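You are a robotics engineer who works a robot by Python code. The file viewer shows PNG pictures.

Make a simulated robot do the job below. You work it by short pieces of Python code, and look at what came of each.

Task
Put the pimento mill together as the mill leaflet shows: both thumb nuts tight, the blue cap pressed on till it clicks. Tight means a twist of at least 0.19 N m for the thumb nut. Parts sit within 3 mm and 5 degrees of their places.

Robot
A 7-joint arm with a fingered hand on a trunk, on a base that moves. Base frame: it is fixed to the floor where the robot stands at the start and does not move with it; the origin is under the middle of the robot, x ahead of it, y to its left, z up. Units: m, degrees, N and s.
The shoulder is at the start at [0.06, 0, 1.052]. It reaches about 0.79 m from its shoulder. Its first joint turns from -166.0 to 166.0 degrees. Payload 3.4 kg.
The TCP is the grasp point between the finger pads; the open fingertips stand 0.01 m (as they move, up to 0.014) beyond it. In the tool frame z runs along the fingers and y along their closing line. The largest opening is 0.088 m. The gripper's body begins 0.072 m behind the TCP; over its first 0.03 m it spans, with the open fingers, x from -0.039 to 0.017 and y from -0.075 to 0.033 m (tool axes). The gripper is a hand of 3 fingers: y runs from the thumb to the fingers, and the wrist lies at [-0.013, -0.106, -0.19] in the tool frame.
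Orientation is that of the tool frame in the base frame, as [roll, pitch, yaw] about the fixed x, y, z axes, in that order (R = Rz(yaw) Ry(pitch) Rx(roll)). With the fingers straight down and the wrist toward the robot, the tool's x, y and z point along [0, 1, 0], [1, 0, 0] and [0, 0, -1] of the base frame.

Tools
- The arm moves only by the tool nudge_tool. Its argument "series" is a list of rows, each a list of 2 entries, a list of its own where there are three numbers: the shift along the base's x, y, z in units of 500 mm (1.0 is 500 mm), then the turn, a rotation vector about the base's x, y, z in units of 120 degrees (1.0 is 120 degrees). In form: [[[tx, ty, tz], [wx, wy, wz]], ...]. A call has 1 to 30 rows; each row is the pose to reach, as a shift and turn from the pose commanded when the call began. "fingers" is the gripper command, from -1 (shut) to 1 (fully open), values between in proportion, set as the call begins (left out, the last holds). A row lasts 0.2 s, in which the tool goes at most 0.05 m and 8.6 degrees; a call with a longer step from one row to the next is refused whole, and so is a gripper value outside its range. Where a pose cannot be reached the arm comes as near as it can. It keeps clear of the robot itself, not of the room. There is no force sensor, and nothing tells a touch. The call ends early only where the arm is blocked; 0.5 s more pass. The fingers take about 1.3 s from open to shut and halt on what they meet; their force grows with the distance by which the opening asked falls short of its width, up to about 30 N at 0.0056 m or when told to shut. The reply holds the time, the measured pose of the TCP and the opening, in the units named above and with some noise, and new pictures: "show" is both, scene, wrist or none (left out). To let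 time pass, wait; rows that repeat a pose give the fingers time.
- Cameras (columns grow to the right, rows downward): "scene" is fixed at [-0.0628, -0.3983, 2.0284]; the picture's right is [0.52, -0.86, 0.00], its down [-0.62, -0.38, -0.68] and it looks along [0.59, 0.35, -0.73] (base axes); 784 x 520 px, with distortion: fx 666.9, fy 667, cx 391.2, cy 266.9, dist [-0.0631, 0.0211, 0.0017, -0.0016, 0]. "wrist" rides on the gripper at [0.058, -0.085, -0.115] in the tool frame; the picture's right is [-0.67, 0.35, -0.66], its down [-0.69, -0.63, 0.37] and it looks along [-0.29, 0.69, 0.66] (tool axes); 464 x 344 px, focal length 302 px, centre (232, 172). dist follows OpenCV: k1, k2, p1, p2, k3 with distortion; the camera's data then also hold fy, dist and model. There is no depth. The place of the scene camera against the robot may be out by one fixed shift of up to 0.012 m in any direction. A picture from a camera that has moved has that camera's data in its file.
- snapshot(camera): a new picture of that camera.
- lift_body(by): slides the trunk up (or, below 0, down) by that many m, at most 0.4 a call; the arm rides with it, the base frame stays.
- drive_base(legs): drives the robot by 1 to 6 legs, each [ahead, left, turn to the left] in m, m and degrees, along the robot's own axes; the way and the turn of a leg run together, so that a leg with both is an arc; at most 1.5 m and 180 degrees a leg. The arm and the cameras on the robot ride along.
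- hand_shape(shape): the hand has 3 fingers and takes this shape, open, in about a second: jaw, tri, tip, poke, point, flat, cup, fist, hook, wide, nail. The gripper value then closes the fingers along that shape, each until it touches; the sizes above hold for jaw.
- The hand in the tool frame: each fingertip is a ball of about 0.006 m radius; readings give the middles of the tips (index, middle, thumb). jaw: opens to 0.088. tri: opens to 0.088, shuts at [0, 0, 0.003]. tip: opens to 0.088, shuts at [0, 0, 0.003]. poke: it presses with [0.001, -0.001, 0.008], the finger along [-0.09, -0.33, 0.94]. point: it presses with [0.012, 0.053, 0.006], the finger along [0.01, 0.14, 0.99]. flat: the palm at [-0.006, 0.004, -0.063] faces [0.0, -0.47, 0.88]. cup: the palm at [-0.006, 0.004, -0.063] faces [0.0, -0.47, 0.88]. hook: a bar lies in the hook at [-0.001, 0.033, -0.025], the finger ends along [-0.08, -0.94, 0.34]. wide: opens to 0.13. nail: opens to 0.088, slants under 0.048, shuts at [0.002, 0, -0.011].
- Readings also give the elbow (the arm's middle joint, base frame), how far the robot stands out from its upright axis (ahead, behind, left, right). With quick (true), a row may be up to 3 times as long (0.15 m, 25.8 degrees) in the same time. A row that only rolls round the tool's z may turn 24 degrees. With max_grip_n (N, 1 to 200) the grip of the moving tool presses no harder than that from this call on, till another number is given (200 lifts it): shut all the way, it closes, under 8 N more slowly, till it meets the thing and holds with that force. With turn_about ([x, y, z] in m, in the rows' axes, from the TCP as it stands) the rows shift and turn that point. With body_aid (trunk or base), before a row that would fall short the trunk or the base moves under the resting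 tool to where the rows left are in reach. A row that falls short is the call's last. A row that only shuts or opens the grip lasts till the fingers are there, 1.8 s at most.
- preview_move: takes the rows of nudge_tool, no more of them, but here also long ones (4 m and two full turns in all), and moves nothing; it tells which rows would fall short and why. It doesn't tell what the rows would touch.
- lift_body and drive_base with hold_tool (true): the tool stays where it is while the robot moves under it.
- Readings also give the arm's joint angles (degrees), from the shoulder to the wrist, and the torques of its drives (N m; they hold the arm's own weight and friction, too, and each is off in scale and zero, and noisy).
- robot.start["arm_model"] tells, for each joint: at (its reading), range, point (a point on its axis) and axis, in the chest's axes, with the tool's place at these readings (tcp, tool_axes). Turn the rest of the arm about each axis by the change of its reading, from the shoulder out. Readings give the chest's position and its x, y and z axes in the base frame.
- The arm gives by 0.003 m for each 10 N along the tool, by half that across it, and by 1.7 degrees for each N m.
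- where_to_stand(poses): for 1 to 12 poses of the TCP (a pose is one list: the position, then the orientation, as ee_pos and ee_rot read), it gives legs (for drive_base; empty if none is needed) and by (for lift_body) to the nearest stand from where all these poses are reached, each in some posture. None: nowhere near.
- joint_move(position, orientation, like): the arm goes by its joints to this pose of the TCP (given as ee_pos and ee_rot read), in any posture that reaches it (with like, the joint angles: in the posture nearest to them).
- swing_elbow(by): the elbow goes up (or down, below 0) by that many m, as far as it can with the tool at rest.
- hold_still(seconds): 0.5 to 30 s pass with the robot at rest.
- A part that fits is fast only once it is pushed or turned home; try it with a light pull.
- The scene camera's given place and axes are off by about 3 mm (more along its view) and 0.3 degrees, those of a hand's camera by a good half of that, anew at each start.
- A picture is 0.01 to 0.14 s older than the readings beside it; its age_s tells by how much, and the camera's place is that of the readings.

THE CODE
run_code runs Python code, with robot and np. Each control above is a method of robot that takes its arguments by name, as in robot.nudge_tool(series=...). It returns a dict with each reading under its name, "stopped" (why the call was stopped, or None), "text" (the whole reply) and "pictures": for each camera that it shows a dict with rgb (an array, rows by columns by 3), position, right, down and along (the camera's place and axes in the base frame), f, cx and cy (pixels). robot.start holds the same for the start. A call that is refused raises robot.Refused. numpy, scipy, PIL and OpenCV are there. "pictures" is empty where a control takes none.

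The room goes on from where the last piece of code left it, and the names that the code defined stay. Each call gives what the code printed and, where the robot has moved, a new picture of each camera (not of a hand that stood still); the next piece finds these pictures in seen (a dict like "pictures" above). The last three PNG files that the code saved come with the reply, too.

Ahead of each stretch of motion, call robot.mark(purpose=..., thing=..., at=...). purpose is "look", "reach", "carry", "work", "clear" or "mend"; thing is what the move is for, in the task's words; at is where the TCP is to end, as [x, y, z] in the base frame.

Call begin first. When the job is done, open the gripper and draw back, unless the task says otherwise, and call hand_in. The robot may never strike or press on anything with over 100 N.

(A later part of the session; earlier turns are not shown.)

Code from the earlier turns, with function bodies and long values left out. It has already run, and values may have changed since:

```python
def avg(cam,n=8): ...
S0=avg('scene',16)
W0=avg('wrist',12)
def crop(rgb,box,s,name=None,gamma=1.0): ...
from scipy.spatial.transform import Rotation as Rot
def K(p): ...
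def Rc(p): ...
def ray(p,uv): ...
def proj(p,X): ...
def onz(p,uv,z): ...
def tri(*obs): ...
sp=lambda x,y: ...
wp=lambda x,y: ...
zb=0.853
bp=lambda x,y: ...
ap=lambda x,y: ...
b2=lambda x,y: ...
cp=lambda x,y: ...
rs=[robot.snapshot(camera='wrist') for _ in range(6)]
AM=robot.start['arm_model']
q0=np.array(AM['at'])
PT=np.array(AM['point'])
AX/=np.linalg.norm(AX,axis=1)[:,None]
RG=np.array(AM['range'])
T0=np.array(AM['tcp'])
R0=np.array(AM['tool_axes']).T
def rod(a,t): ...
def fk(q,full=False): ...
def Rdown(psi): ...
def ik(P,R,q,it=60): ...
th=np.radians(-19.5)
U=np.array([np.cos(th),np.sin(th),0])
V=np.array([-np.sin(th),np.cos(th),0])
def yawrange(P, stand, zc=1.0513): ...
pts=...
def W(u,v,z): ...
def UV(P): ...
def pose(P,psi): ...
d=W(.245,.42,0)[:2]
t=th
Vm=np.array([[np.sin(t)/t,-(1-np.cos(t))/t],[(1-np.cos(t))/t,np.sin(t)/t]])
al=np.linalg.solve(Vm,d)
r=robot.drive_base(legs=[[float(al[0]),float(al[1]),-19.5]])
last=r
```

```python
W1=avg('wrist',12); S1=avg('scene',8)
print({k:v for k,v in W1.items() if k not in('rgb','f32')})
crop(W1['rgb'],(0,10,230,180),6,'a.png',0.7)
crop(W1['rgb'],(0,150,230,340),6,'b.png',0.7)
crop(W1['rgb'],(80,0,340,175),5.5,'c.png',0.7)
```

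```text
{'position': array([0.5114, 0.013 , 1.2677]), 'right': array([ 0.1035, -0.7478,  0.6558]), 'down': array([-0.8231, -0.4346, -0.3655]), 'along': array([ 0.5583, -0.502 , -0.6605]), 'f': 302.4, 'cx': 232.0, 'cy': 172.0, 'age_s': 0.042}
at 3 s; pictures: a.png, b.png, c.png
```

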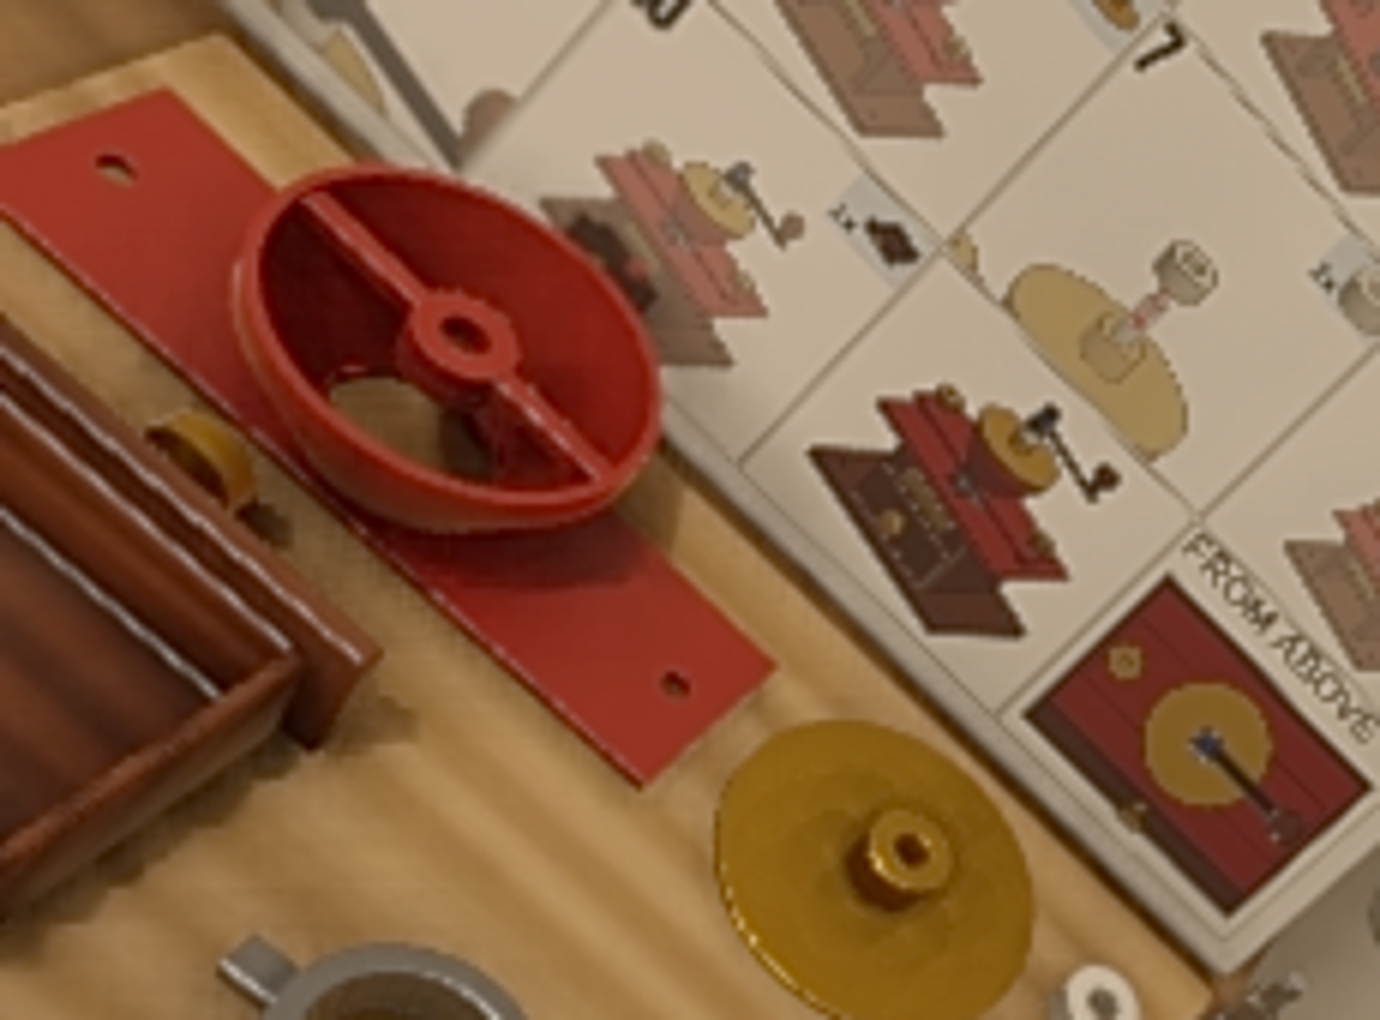

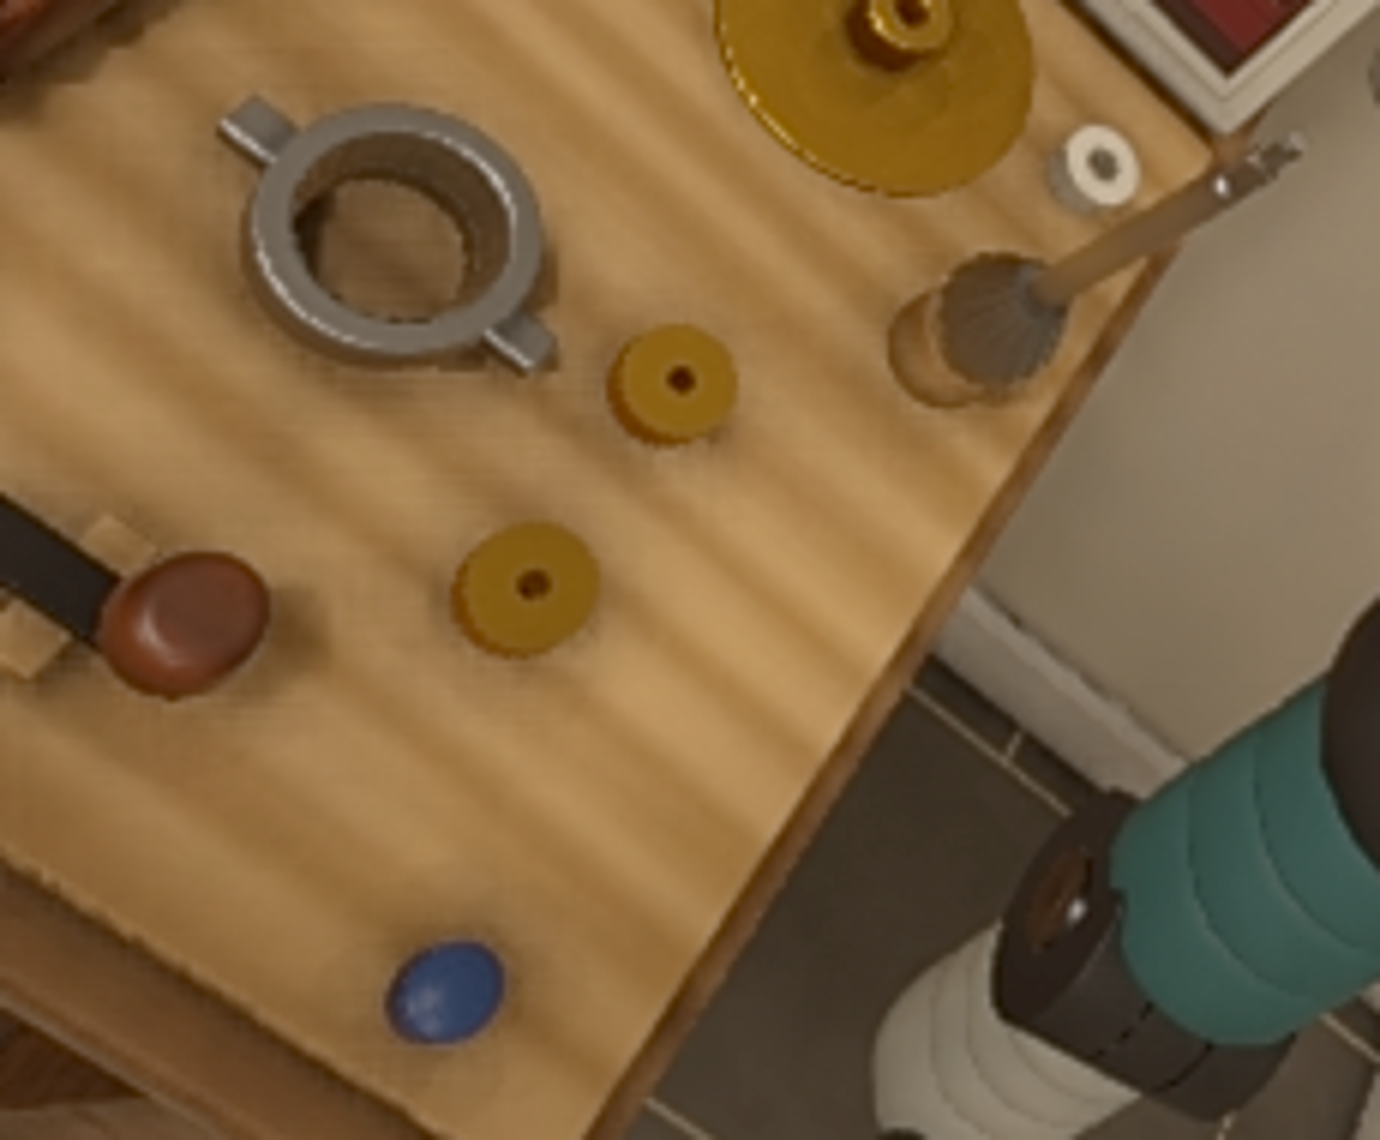

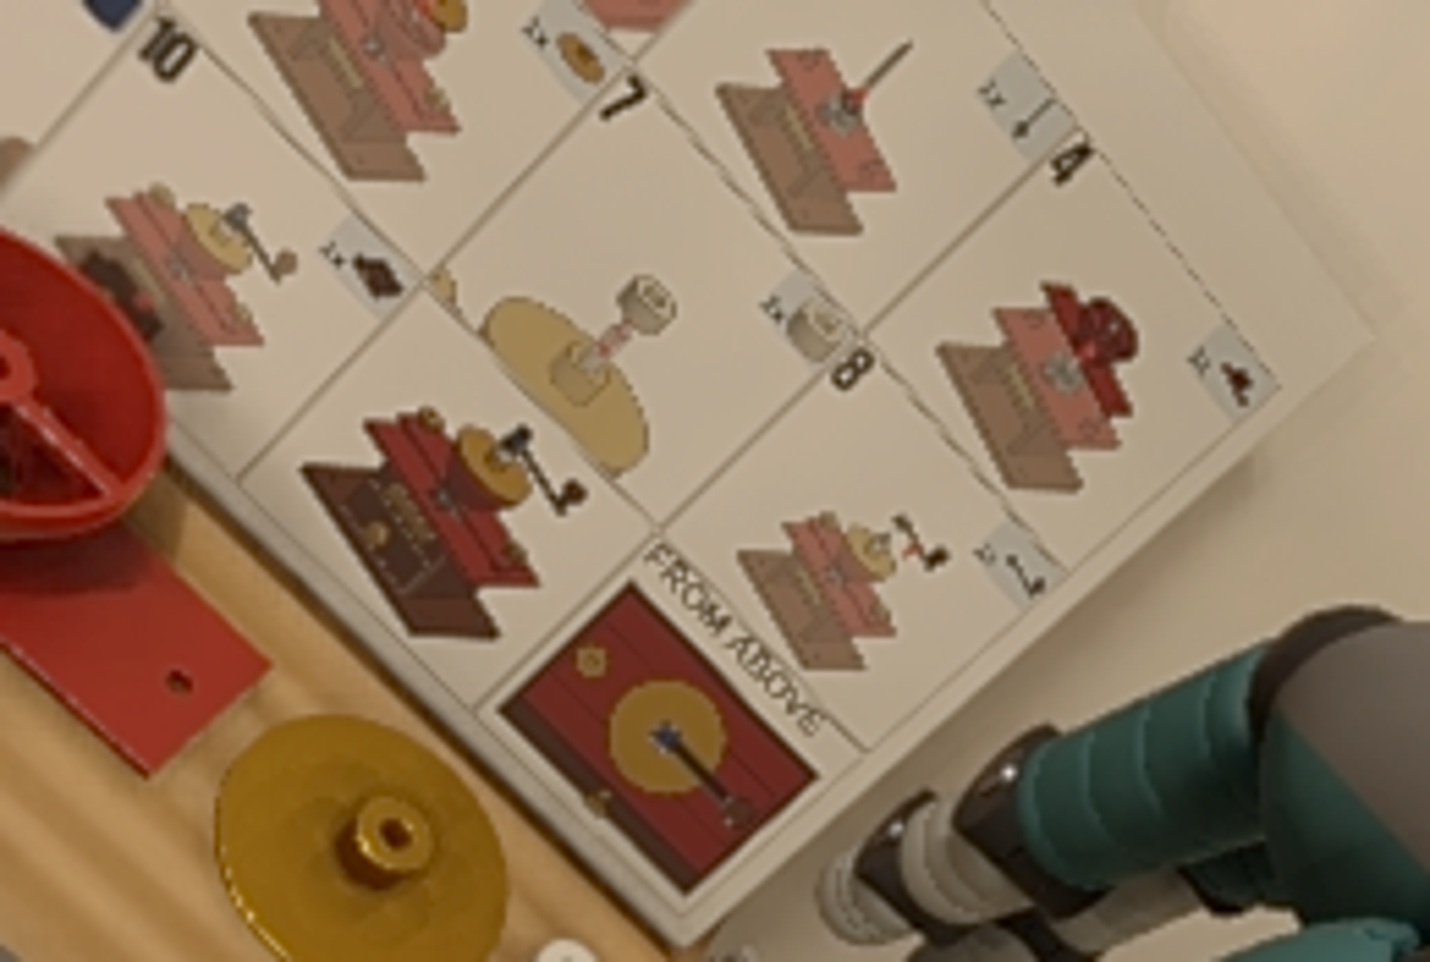

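```python
print(seen['wrist']['position'],seen['wrist']['along'])
a1=lambda x,y:(x/6,10+y/6); b1=lambda x,y:(x/6,150+y/6)
OBS={
'nutA':[(S0,b2(737,543)),(W0,wp(458,247)),(W1,b1(533,584))],
'nutB':[(S0,b2(923,386)),(W0,wp(592,227)),(W1,b1(681,379))],
'spacer':[(S0,cp(824,577)),(W0,wp(919,320)),(W1,b1(1103,164))],
'lid':[(S0,cp(529,363)),(W0,wp(819,168)),(W1,a1(910,850))],
'holeR':[(S0,cp(257,185)),(W0,wp(703,38)),(W1,a1(675,683))],
'holeL':[(S0,ap(708,206)),(W1,a1(114,167))],
'hub':[(S0,ap(985,297)),(W1,a1(460,332))],
'pc1':[(S0,cp(198,308)),(W0,wp(662,69)),(W1,a1(642,785))],
'pc2':[(S0,cp(410,168)),(W0,wp(773,70)),(W1,a1(777,663))],
'pc3':[(S0,ap(775,110)),(W1,a1(166,88))],
'shafttop':[(S0,cp(626,303)),(W0,wp(993,78)),(W1,b1(1296,147))],
'ring':[(S0,b2(662,210)),(W1,b1(398,228))],
'fa1':[(S0,cp(783,197)),(W0,wp(922,170)),(W1,a1(1022,712))],
'fa2':[(W0,wp(1032,343)),(W1,a1(1230,917))],
'fa3':[(W0,wp(1142,263)),(W1,a1(1372,790))],
'fa4':[(W0,wp(1038,91)),(W1,a1(1168,574))],
}
for n,o in OBS.items():
    X,e=tri(*o); print(n,UV(X),e, UV(tri(*[q for q in o if q[0] is not S0])[0]) if len(o)==3 else '')
```

```text
[0.5114 0.013  1.2677] [ 0.5583 -0.502  -0.6605]
nutA [0.6187 0.1295 0.8629] [0.0017, 0.0014, 0.0009] [0.6185 0.1301 0.8642]
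nutB [0.6742 0.1337 0.863 ] [0.0019, 0.0015, 0.0009] [0.6738 0.1344 0.8644]
spacer [0.8076 0.0809 0.861 ] [0.0035, 0.0025, 0.0011] [0.8064 0.0823 0.8635]
lid [0.7956 0.1511 0.867 ] [0.0029, 0.002, 0.001] [0.7946 0.1521 0.869 ]
holeR [0.7926 0.2244 0.8534] [0.0022, 0.0018, 0.001] [0.7917 0.225  0.8548]
holeL [0.7999 0.3989 0.8423] [0.0008, 0.0008] 
hub [0.8012 0.3138 0.8859] [0.0009, 0.0009] 
pc1 [0.7636 0.2108 0.8506] [0.0024, 0.0018, 0.0012] [0.7629 0.2115 0.8521]
pc2 [0.8224 0.2104 0.8518] [0.004, 0.0023, 0.002] [0.8221 0.2119 0.8534]
pc3 [0.8324 0.4138 0.8385] [0.0008, 0.0008] 
shafttop [0.7336 0.0849 1.0008] [0.0013, 0.0015, 0.0003] [0.7321 0.0855 1.0019]
ring [0.6611 0.2002 0.8625] [0.0, 0.0] 
fa1 [0.8706 0.1536 0.8581] [0.0042, 0.0035, 0.001] [0.8669 0.1548 0.8621]
fa2 [0.8696 0.0643 0.8618] [0.0007, 0.0007] 
fa3 [0.8983 0.0652 0.9157] [0.0003, 0.0003] 
fa4 [0.8995 0.1542 0.9144] [0.0, 0.0]
at 3 s; pictures: none, as the robot has not moved
```

```python
TH=-19.5
def Rt(psi): return Rdown(psi+TH)
cmd={'P':np.array([0.5725,-0.069,1.153]),'R':Rot.from_euler('xyz',[180,0,70.47],degrees=True).as_matrix()}
# nominal camera in the tool frame, from the two readings
def cam_in_tool(p,P,R): return R.T@(p['position']-P), Rc(p)@R
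print(cam_in_tool(W0,np.array([0.3203,-0.2921,1.1523]),Rdown(0)),cam_in_tool(W1,cmd['P'],cmd['R']))
CT=np.array([0.058,-0.085,-0.115]); CR=cam_in_tool(W1,cmd['P'],cmd['R'])[1]
def fakecam(P,R):
    M=CR@R.T
    return dict(position=P+R@CT,right=M[0],down=M[1],along=M[2],f=302.4,cx=232.,cy=172.)
LOG=[]
def mkrows(way,vmax=0.04,wmax=8.0,ease=True):
    # way: list of (P,R) in base frame; blended polyline with eased ends
    Ps=[cmd['P']]+[np.array(w[0],float) for w in way]; Rs=[cmd['R']]+[w[1] for w in way]
    segs=[]
    for i in range(len(way)):
        rv=Rot.from_matrix(Rs[i+1]@Rs[i].T).as_rotvec()
        v=way[i][2] if len(way[i])>2 else vmax
        segs.append((max(np.linalg.norm(Ps[i+1]-Ps[i])/v,np.degrees(np.linalg.norm(rv))/wmax,1e-6),rv))
    cum=np.r_[0,np.cumsum([s[0] for s in segs])]; L=cum[-1]
    if ease and L>2.5:
        n=int(np.ceil(L+1)); w=np.ones(n); w[0]=w[-1]=0.5
    else:
        n=max(1,int(np.ceil(L-1e-6))); w=np.ones(n)
    ss=np.cumsum(w)/w.sum()*L; out=[]
    for s in ss:
        i=min(np.searchsorted(cum,s-1e-9)-1,len(segs)-1); i=max(i,0); f=(s-cum[i])/segs[i][0]
        out.append((Ps[i]+f*(Ps[i+1]-Ps[i]),Rot.from_rotvec(segs[i][1]*f).as_matrix()@Rs[i]))
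    return out
def torows(poses):
    rows=[];prev=np.zeros(3)
    for P,R in poses:
        rv=Rot.from_matrix(R@cmd['R'].T).as_rotvec()
        n=np.linalg.norm(rv)
        if n>1e-6:
            alt=rv*(n-2*np.pi)/n
            if np.linalg.norm(alt-prev)<np.linalg.norm(rv-prev): rv=alt
        prev=rv
        rows.append([[float(x) for x in (P-cmd['P'])/0.5],[float(x) for x in np.degrees(rv)/120]])
    return rows
def psi_of(R): return (np.degrees(np.arctan2(R[1,1],R[0,1]))-TH+180)%360-180
def run(poses,**kw):
    global last
    r=robot.nudge_tool(series=torows(poses),**kw); last=r
    cmd['P'],cmd['R']=poses[-1][0].copy(),poses[-1][1].copy()
    Rm=Rot.from_euler('xyz',r['ee_rot'],degrees=True).as_matrix()
    e=UV(np.array(r['ee_pos'])-cmd['P'])*1000; er=np.degrees(Rot.from_matrix(Rm@cmd['R'].T).as_rotvec())
    LOG.append(dict(P=cmd['P'].copy(),R=cmd['R'].copy(),r={k:v for k,v in r.items() if k!='pictures'}))
    print('t',r['time_s'],'cmd',UV(cmd['P']),'psi %.1f'%psi_of(cmd['R']),'err mm',e.round(1),'deg',UV(er).round(2),'open',r['opening'],'STOPPED: %s'%r['stopped'] if r['stopped'] else '')
    print('   q',r['joint angles'],'tau',r['joint torques'],'chest z',r['chest position'][2])
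    if r['stopped']: print(r['text'])
    return r
def go(way,vmax=0.04,wmax=8.0,ease=True,hold=0,**kw):
    poses=mkrows(way,vmax,wmax,ease); poses+=[poses[-1]]*hold
    return run(poses,**kw)
def prev(way,**kw):
    print(robot.preview_move(series=torows(mkrows(way,**kw)))['text'])
def T(u,v,z,psi,*a): return (W(u,v,z),Rt(psi))+a
key=dict(ring=(.661,.2,.862),mill=(.765,.57,.92),millL=(.765,.68,.92),millback=(.83,.46,.92),drawer=(.68,.31,.87),crank=(.57,.25,.86),hopper=(.8,.313,.89),leafTL=(.98,.46,1.12),leafL=(.87,.46,.85))
for c in [(.6,.2,1.08,45),(.63,.2,1.05,45),(.6,.2,1.1,60),(.66,.2,1.0,45),(.66,.2,.93,45)]:
    p=fakecam(*T(*c)); print(c,{k:tuple(proj(p,W(*v)).round().astype(int).tolist()) for k,v in key.items()})
prev([T(.6,.2,1.1,45),T(.661,.2,.86,45)])
```

```text
(array([ 0.0578, -0.0857, -0.1167]), array([[-0.6699,  0.3481, -0.6558],
       [-0.6856, -0.629 ,  0.3665],
       [-0.2849,  0.6951,  0.66  ]])) (array([ 0.0569, -0.085 , -0.1147]), array([[-0.6701,  0.3476, -0.6558],
       [-0.6847, -0.6305,  0.3655],
       [-0.2865,  0.694 ,  0.6605]]))
(0.6, 0.2, 1.08, 45) {'ring': (137, 271), 'mill': (183, 13), 'millL': (171, -38), 'millback': (228, 82), 'drawer': (142, 177), 'crank': (40, 235), 'hopper': (223, 172), 'leafTL': (384, 33), 'leafL': (220, 108)}
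(0.63, 0.2, 1.05, 45) {'ring': (122, 272), 'mill': (177, -10), 'millL': (165, -64), 'millback': (227, 66), 'drawer': (129, 166), 'crank': (7, 231), 'hopper': (221, 163), 'leafTL': (398, 11), 'leafL': (218, 96)}
(0.6, 0.2, 1.1, 60) {'ring': (129, 288), 'mill': (225, 66), 'millL': (223, 25), 'millback': (255, 130), 'drawer': (156, 200), 'crank': (51, 233), 'hopper': (233, 211), 'leafTL': (410, 107), 'leafL': (244, 154)}
(0.66, 0.2, 1.0, 45) {'ring': (112, 270), 'mill': (178, -51), 'millL': (164, -108), 'millback': (235, 37), 'drawer': (122, 144), 'crank': (-38, 217), 'hopper': (228, 145), 'leafTL': (431, -29), 'leafL': (223, 75)}
(0.66, 0.2, 0.93, 45) {'ring': (154, 253), 'mill': (212, -104), 'millL': (193, -164), 'millback': (275, -3), 'drawer': (159, 106), 'crank': (-29, 180), 'hopper': (273, 116), 'leafTL': (502, -82), 'leafL': (255, 46)}
every row is in reach
fingertips at the last pose, as now bent (base frame): [[0.732, -0.007, 0.858], [0.739, -0.019, 0.857], [0.645, -0.054, 0.859]]
at 3 s; pictures: scene, wrist
```

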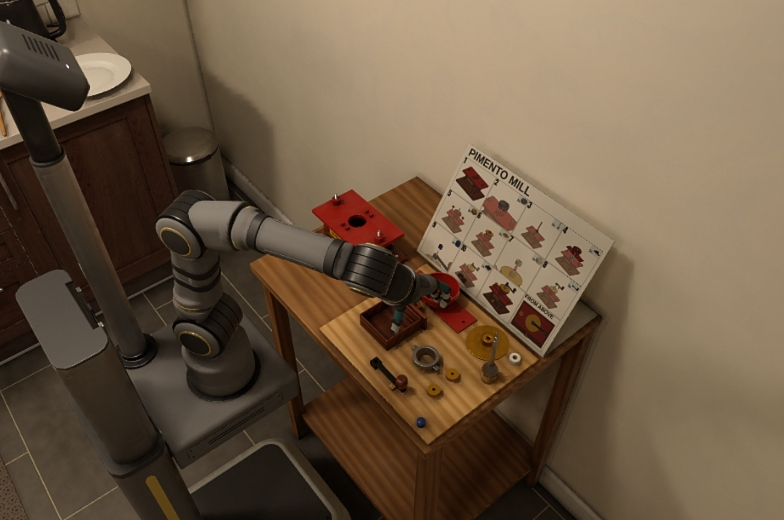

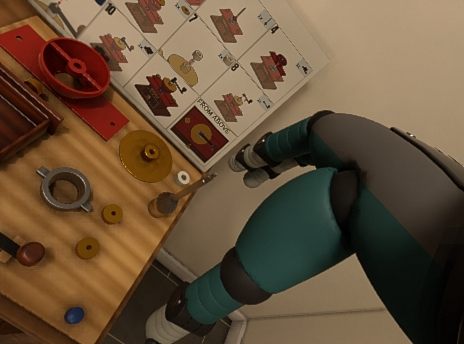

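```python
robot.mark(purpose='reach',thing='grinding ring',at=W(.661,.2,.86).tolist())
r=go([T(.6,.19,1.1,52)])
W2=avg('wrist',12); W2['cmd']=(cmd['P'].copy(),cmd['R'].copy())
print(cam_in_tool(W2,cmd['P'],cmd['R']))
crop(W2['rgb'],(130,0,290,130),8,'a.png',0.7)
crop(W2['rgb'],(20,130,270,344),5.5,'b.png',0.7)
crop(W2['rgb'],(230,20,464,220),6,'c.png',0.7)
```

```text
t 5.0 cmd [0.6  0.19 1.1 ] psi 52.0 err mm [-0.9  1.6  0.5] deg [-0.14 -0.02 -0.1 ] open 0.0875 
   q [51.5, 12.1, -1.6, 85.8, 35.9, 92.4, -106.8] tau [0.14, -8.42, 0.14, -4.11, 0.4, 0.08, 0.06] chest z 1.052
(array([ 0.0588, -0.0852, -0.1145]), array([[-0.6696,  0.3489, -0.6557],
       [-0.6844, -0.6326,  0.3624],
       [-0.2884,  0.6914,  0.6624]]))
at 5 s; pictures: scene, wrist, a.png, b.png, c.png
```

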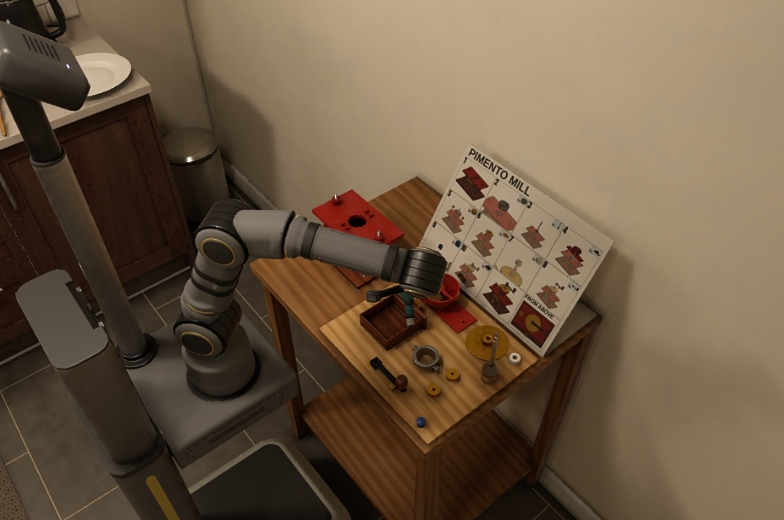

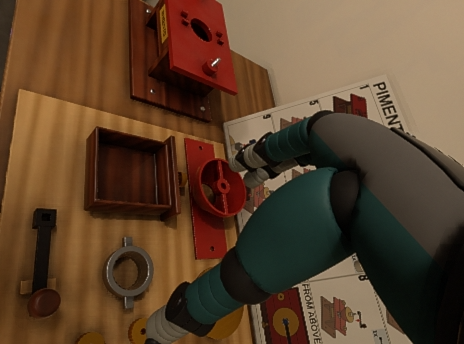

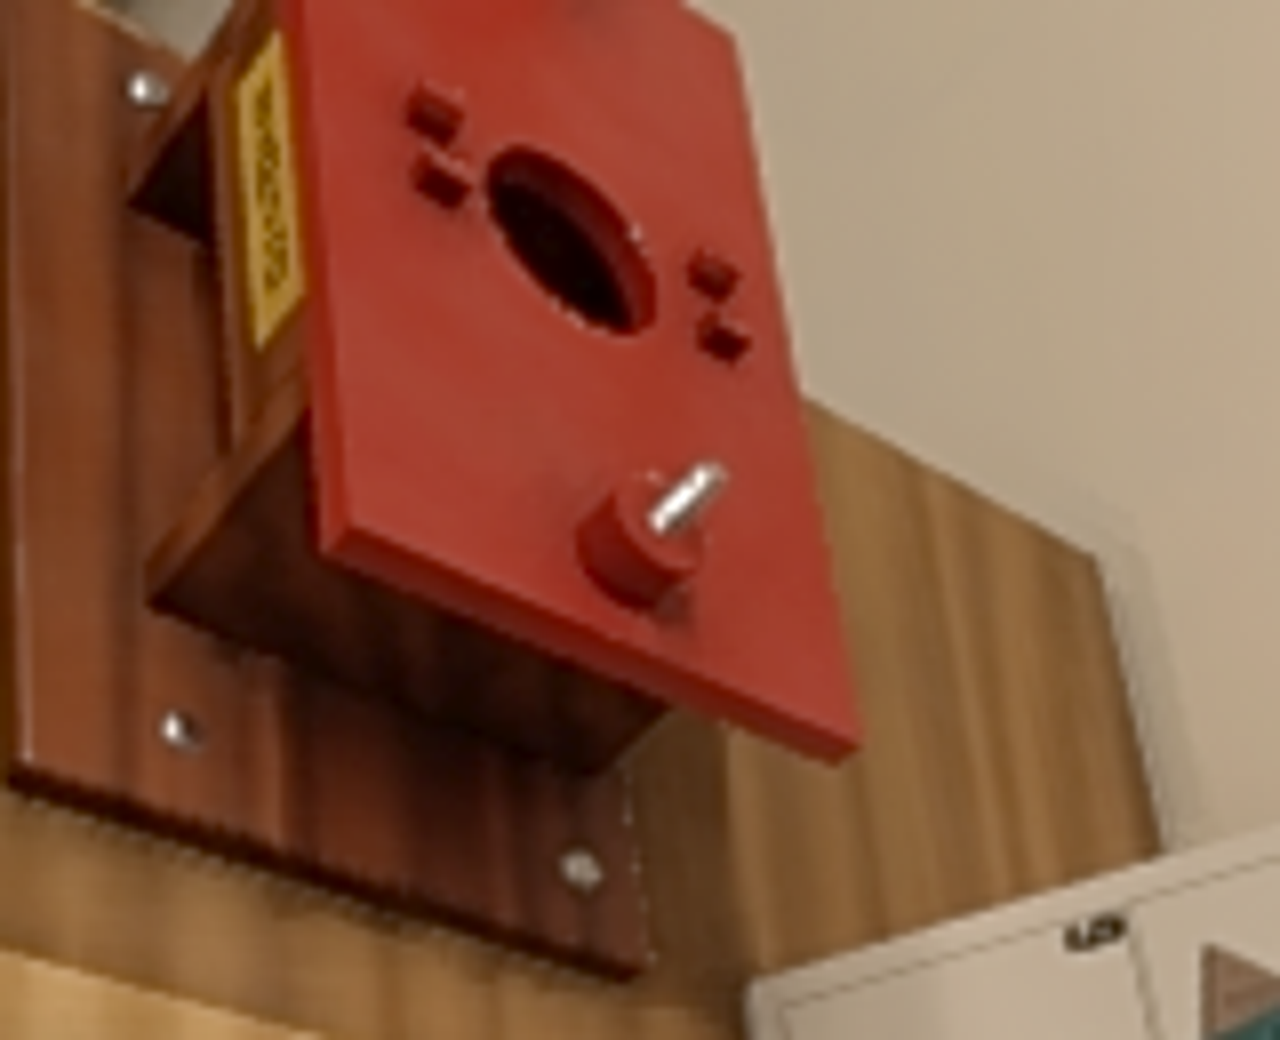

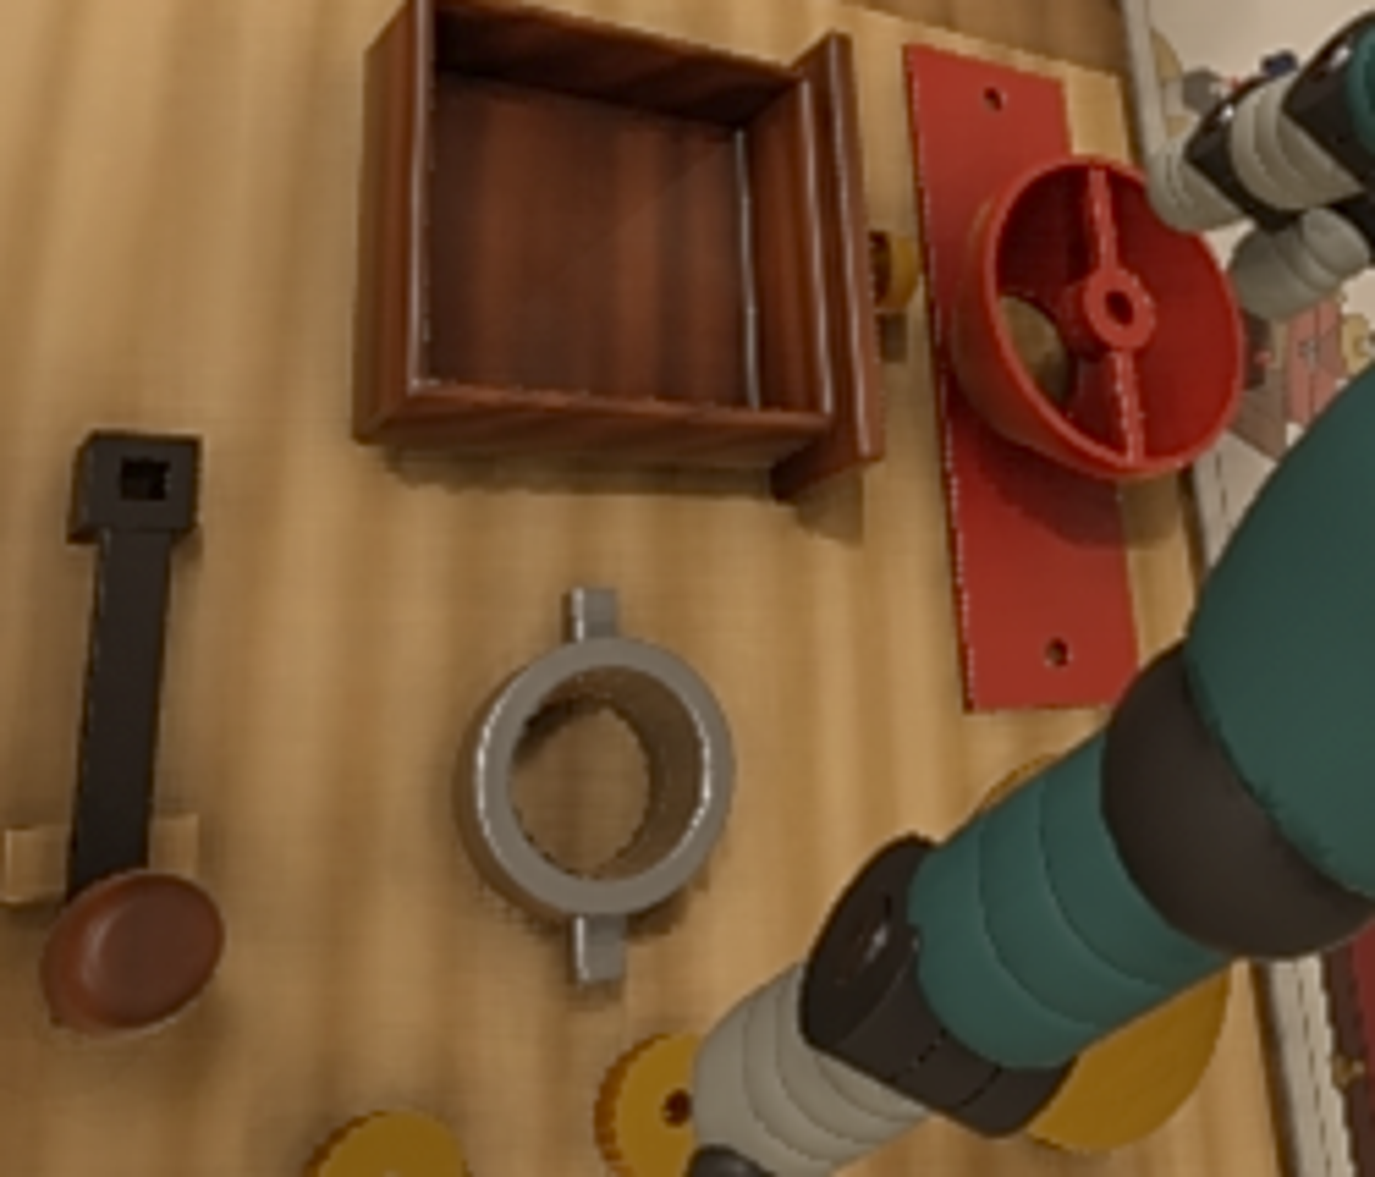

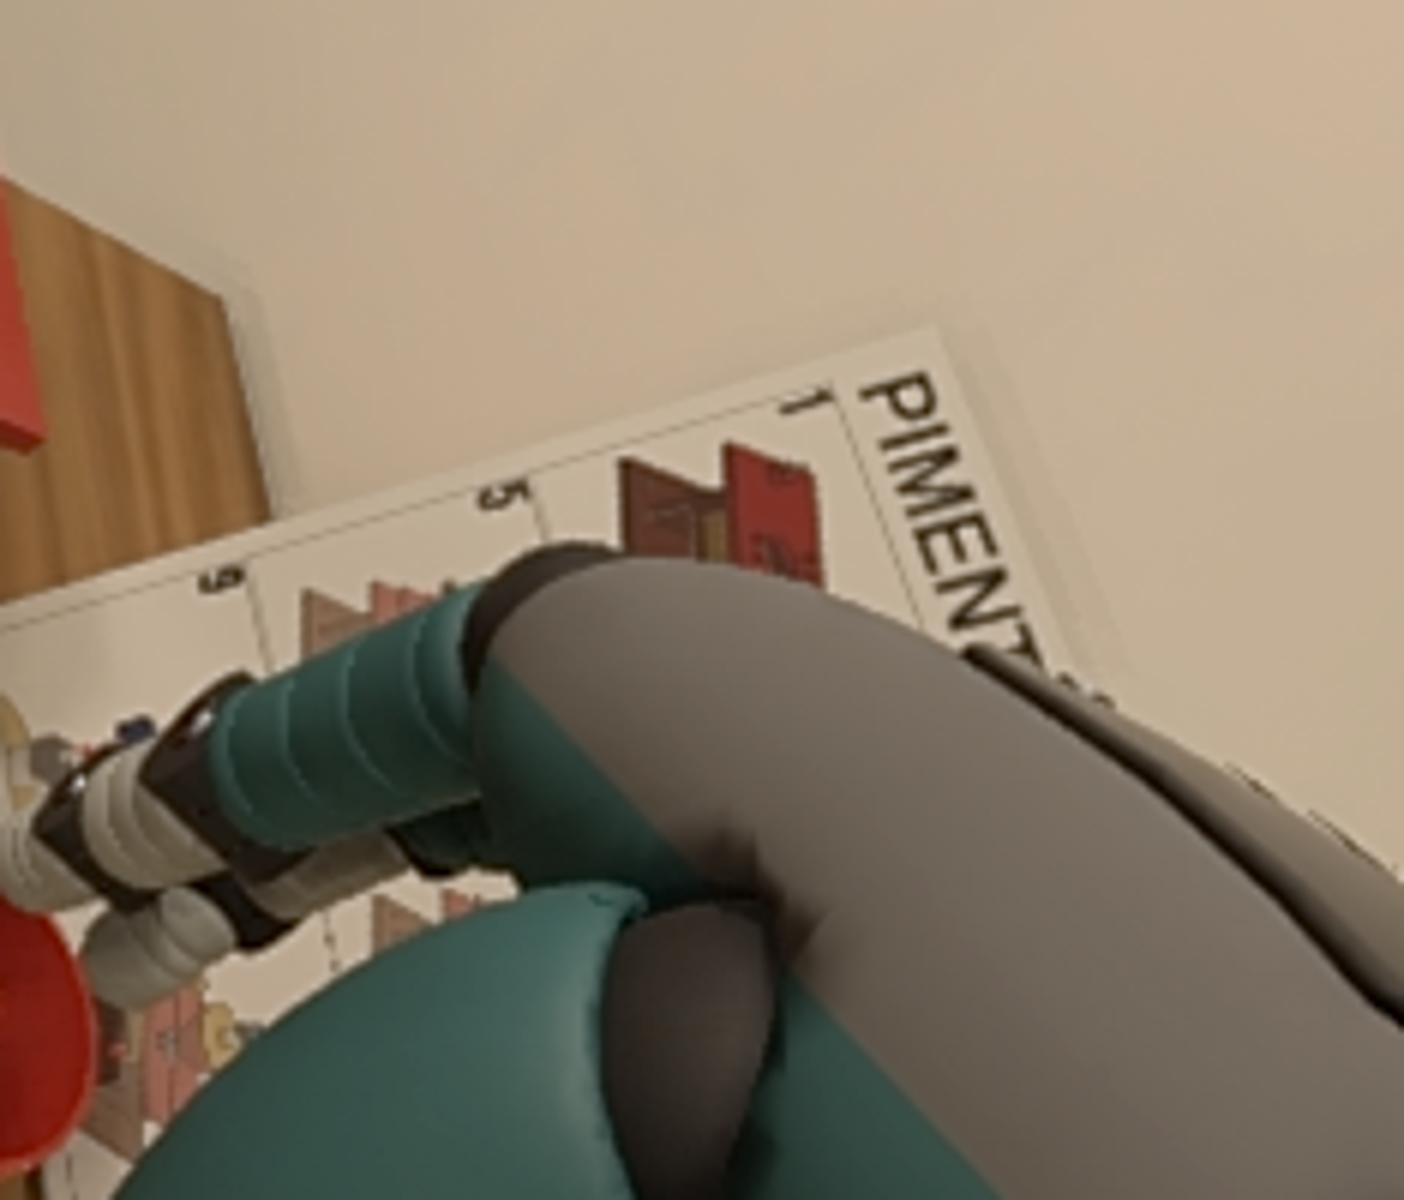

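```python
def shot(n=10):
    p=avg('wrist',n); p['cmd']=(cmd['P'].copy(),cmd['R'].copy()); p['log']=len(LOG)-1; return p
r=go([T(.655,.198,.94,50)])
W3=shot()
print(cam_in_tool(W3,cmd['P'],cmd['R']))
crop(W3['rgb'],(40,170,240,344),7,'a.png',0.7)
crop(W3['rgb'],(60,0,340,200),5,'b.png',0.7)
```

```text
t 6.7 cmd [0.655 0.198 0.94 ] psi 50.0 err mm [-0.4  0.7 -2.4] deg [0.13 0.15 0.3 ] open 0.0875 
   q [47.4, 27.0, 1.2, 95.8, 39.6, 68.0, -115.4] tau [0.28, -10.39, 0.28, -3.88, 0.38, 0.08, 0.01] chest z 1.052
(array([ 0.0564, -0.0846, -0.1148]), array([[-0.6718,  0.3504, -0.6526],
       [-0.6855, -0.628 ,  0.3685],
       [-0.2806,  0.6949,  0.6621]]))
at 7 s; pictures: scene, wrist, a.png, b.png
```

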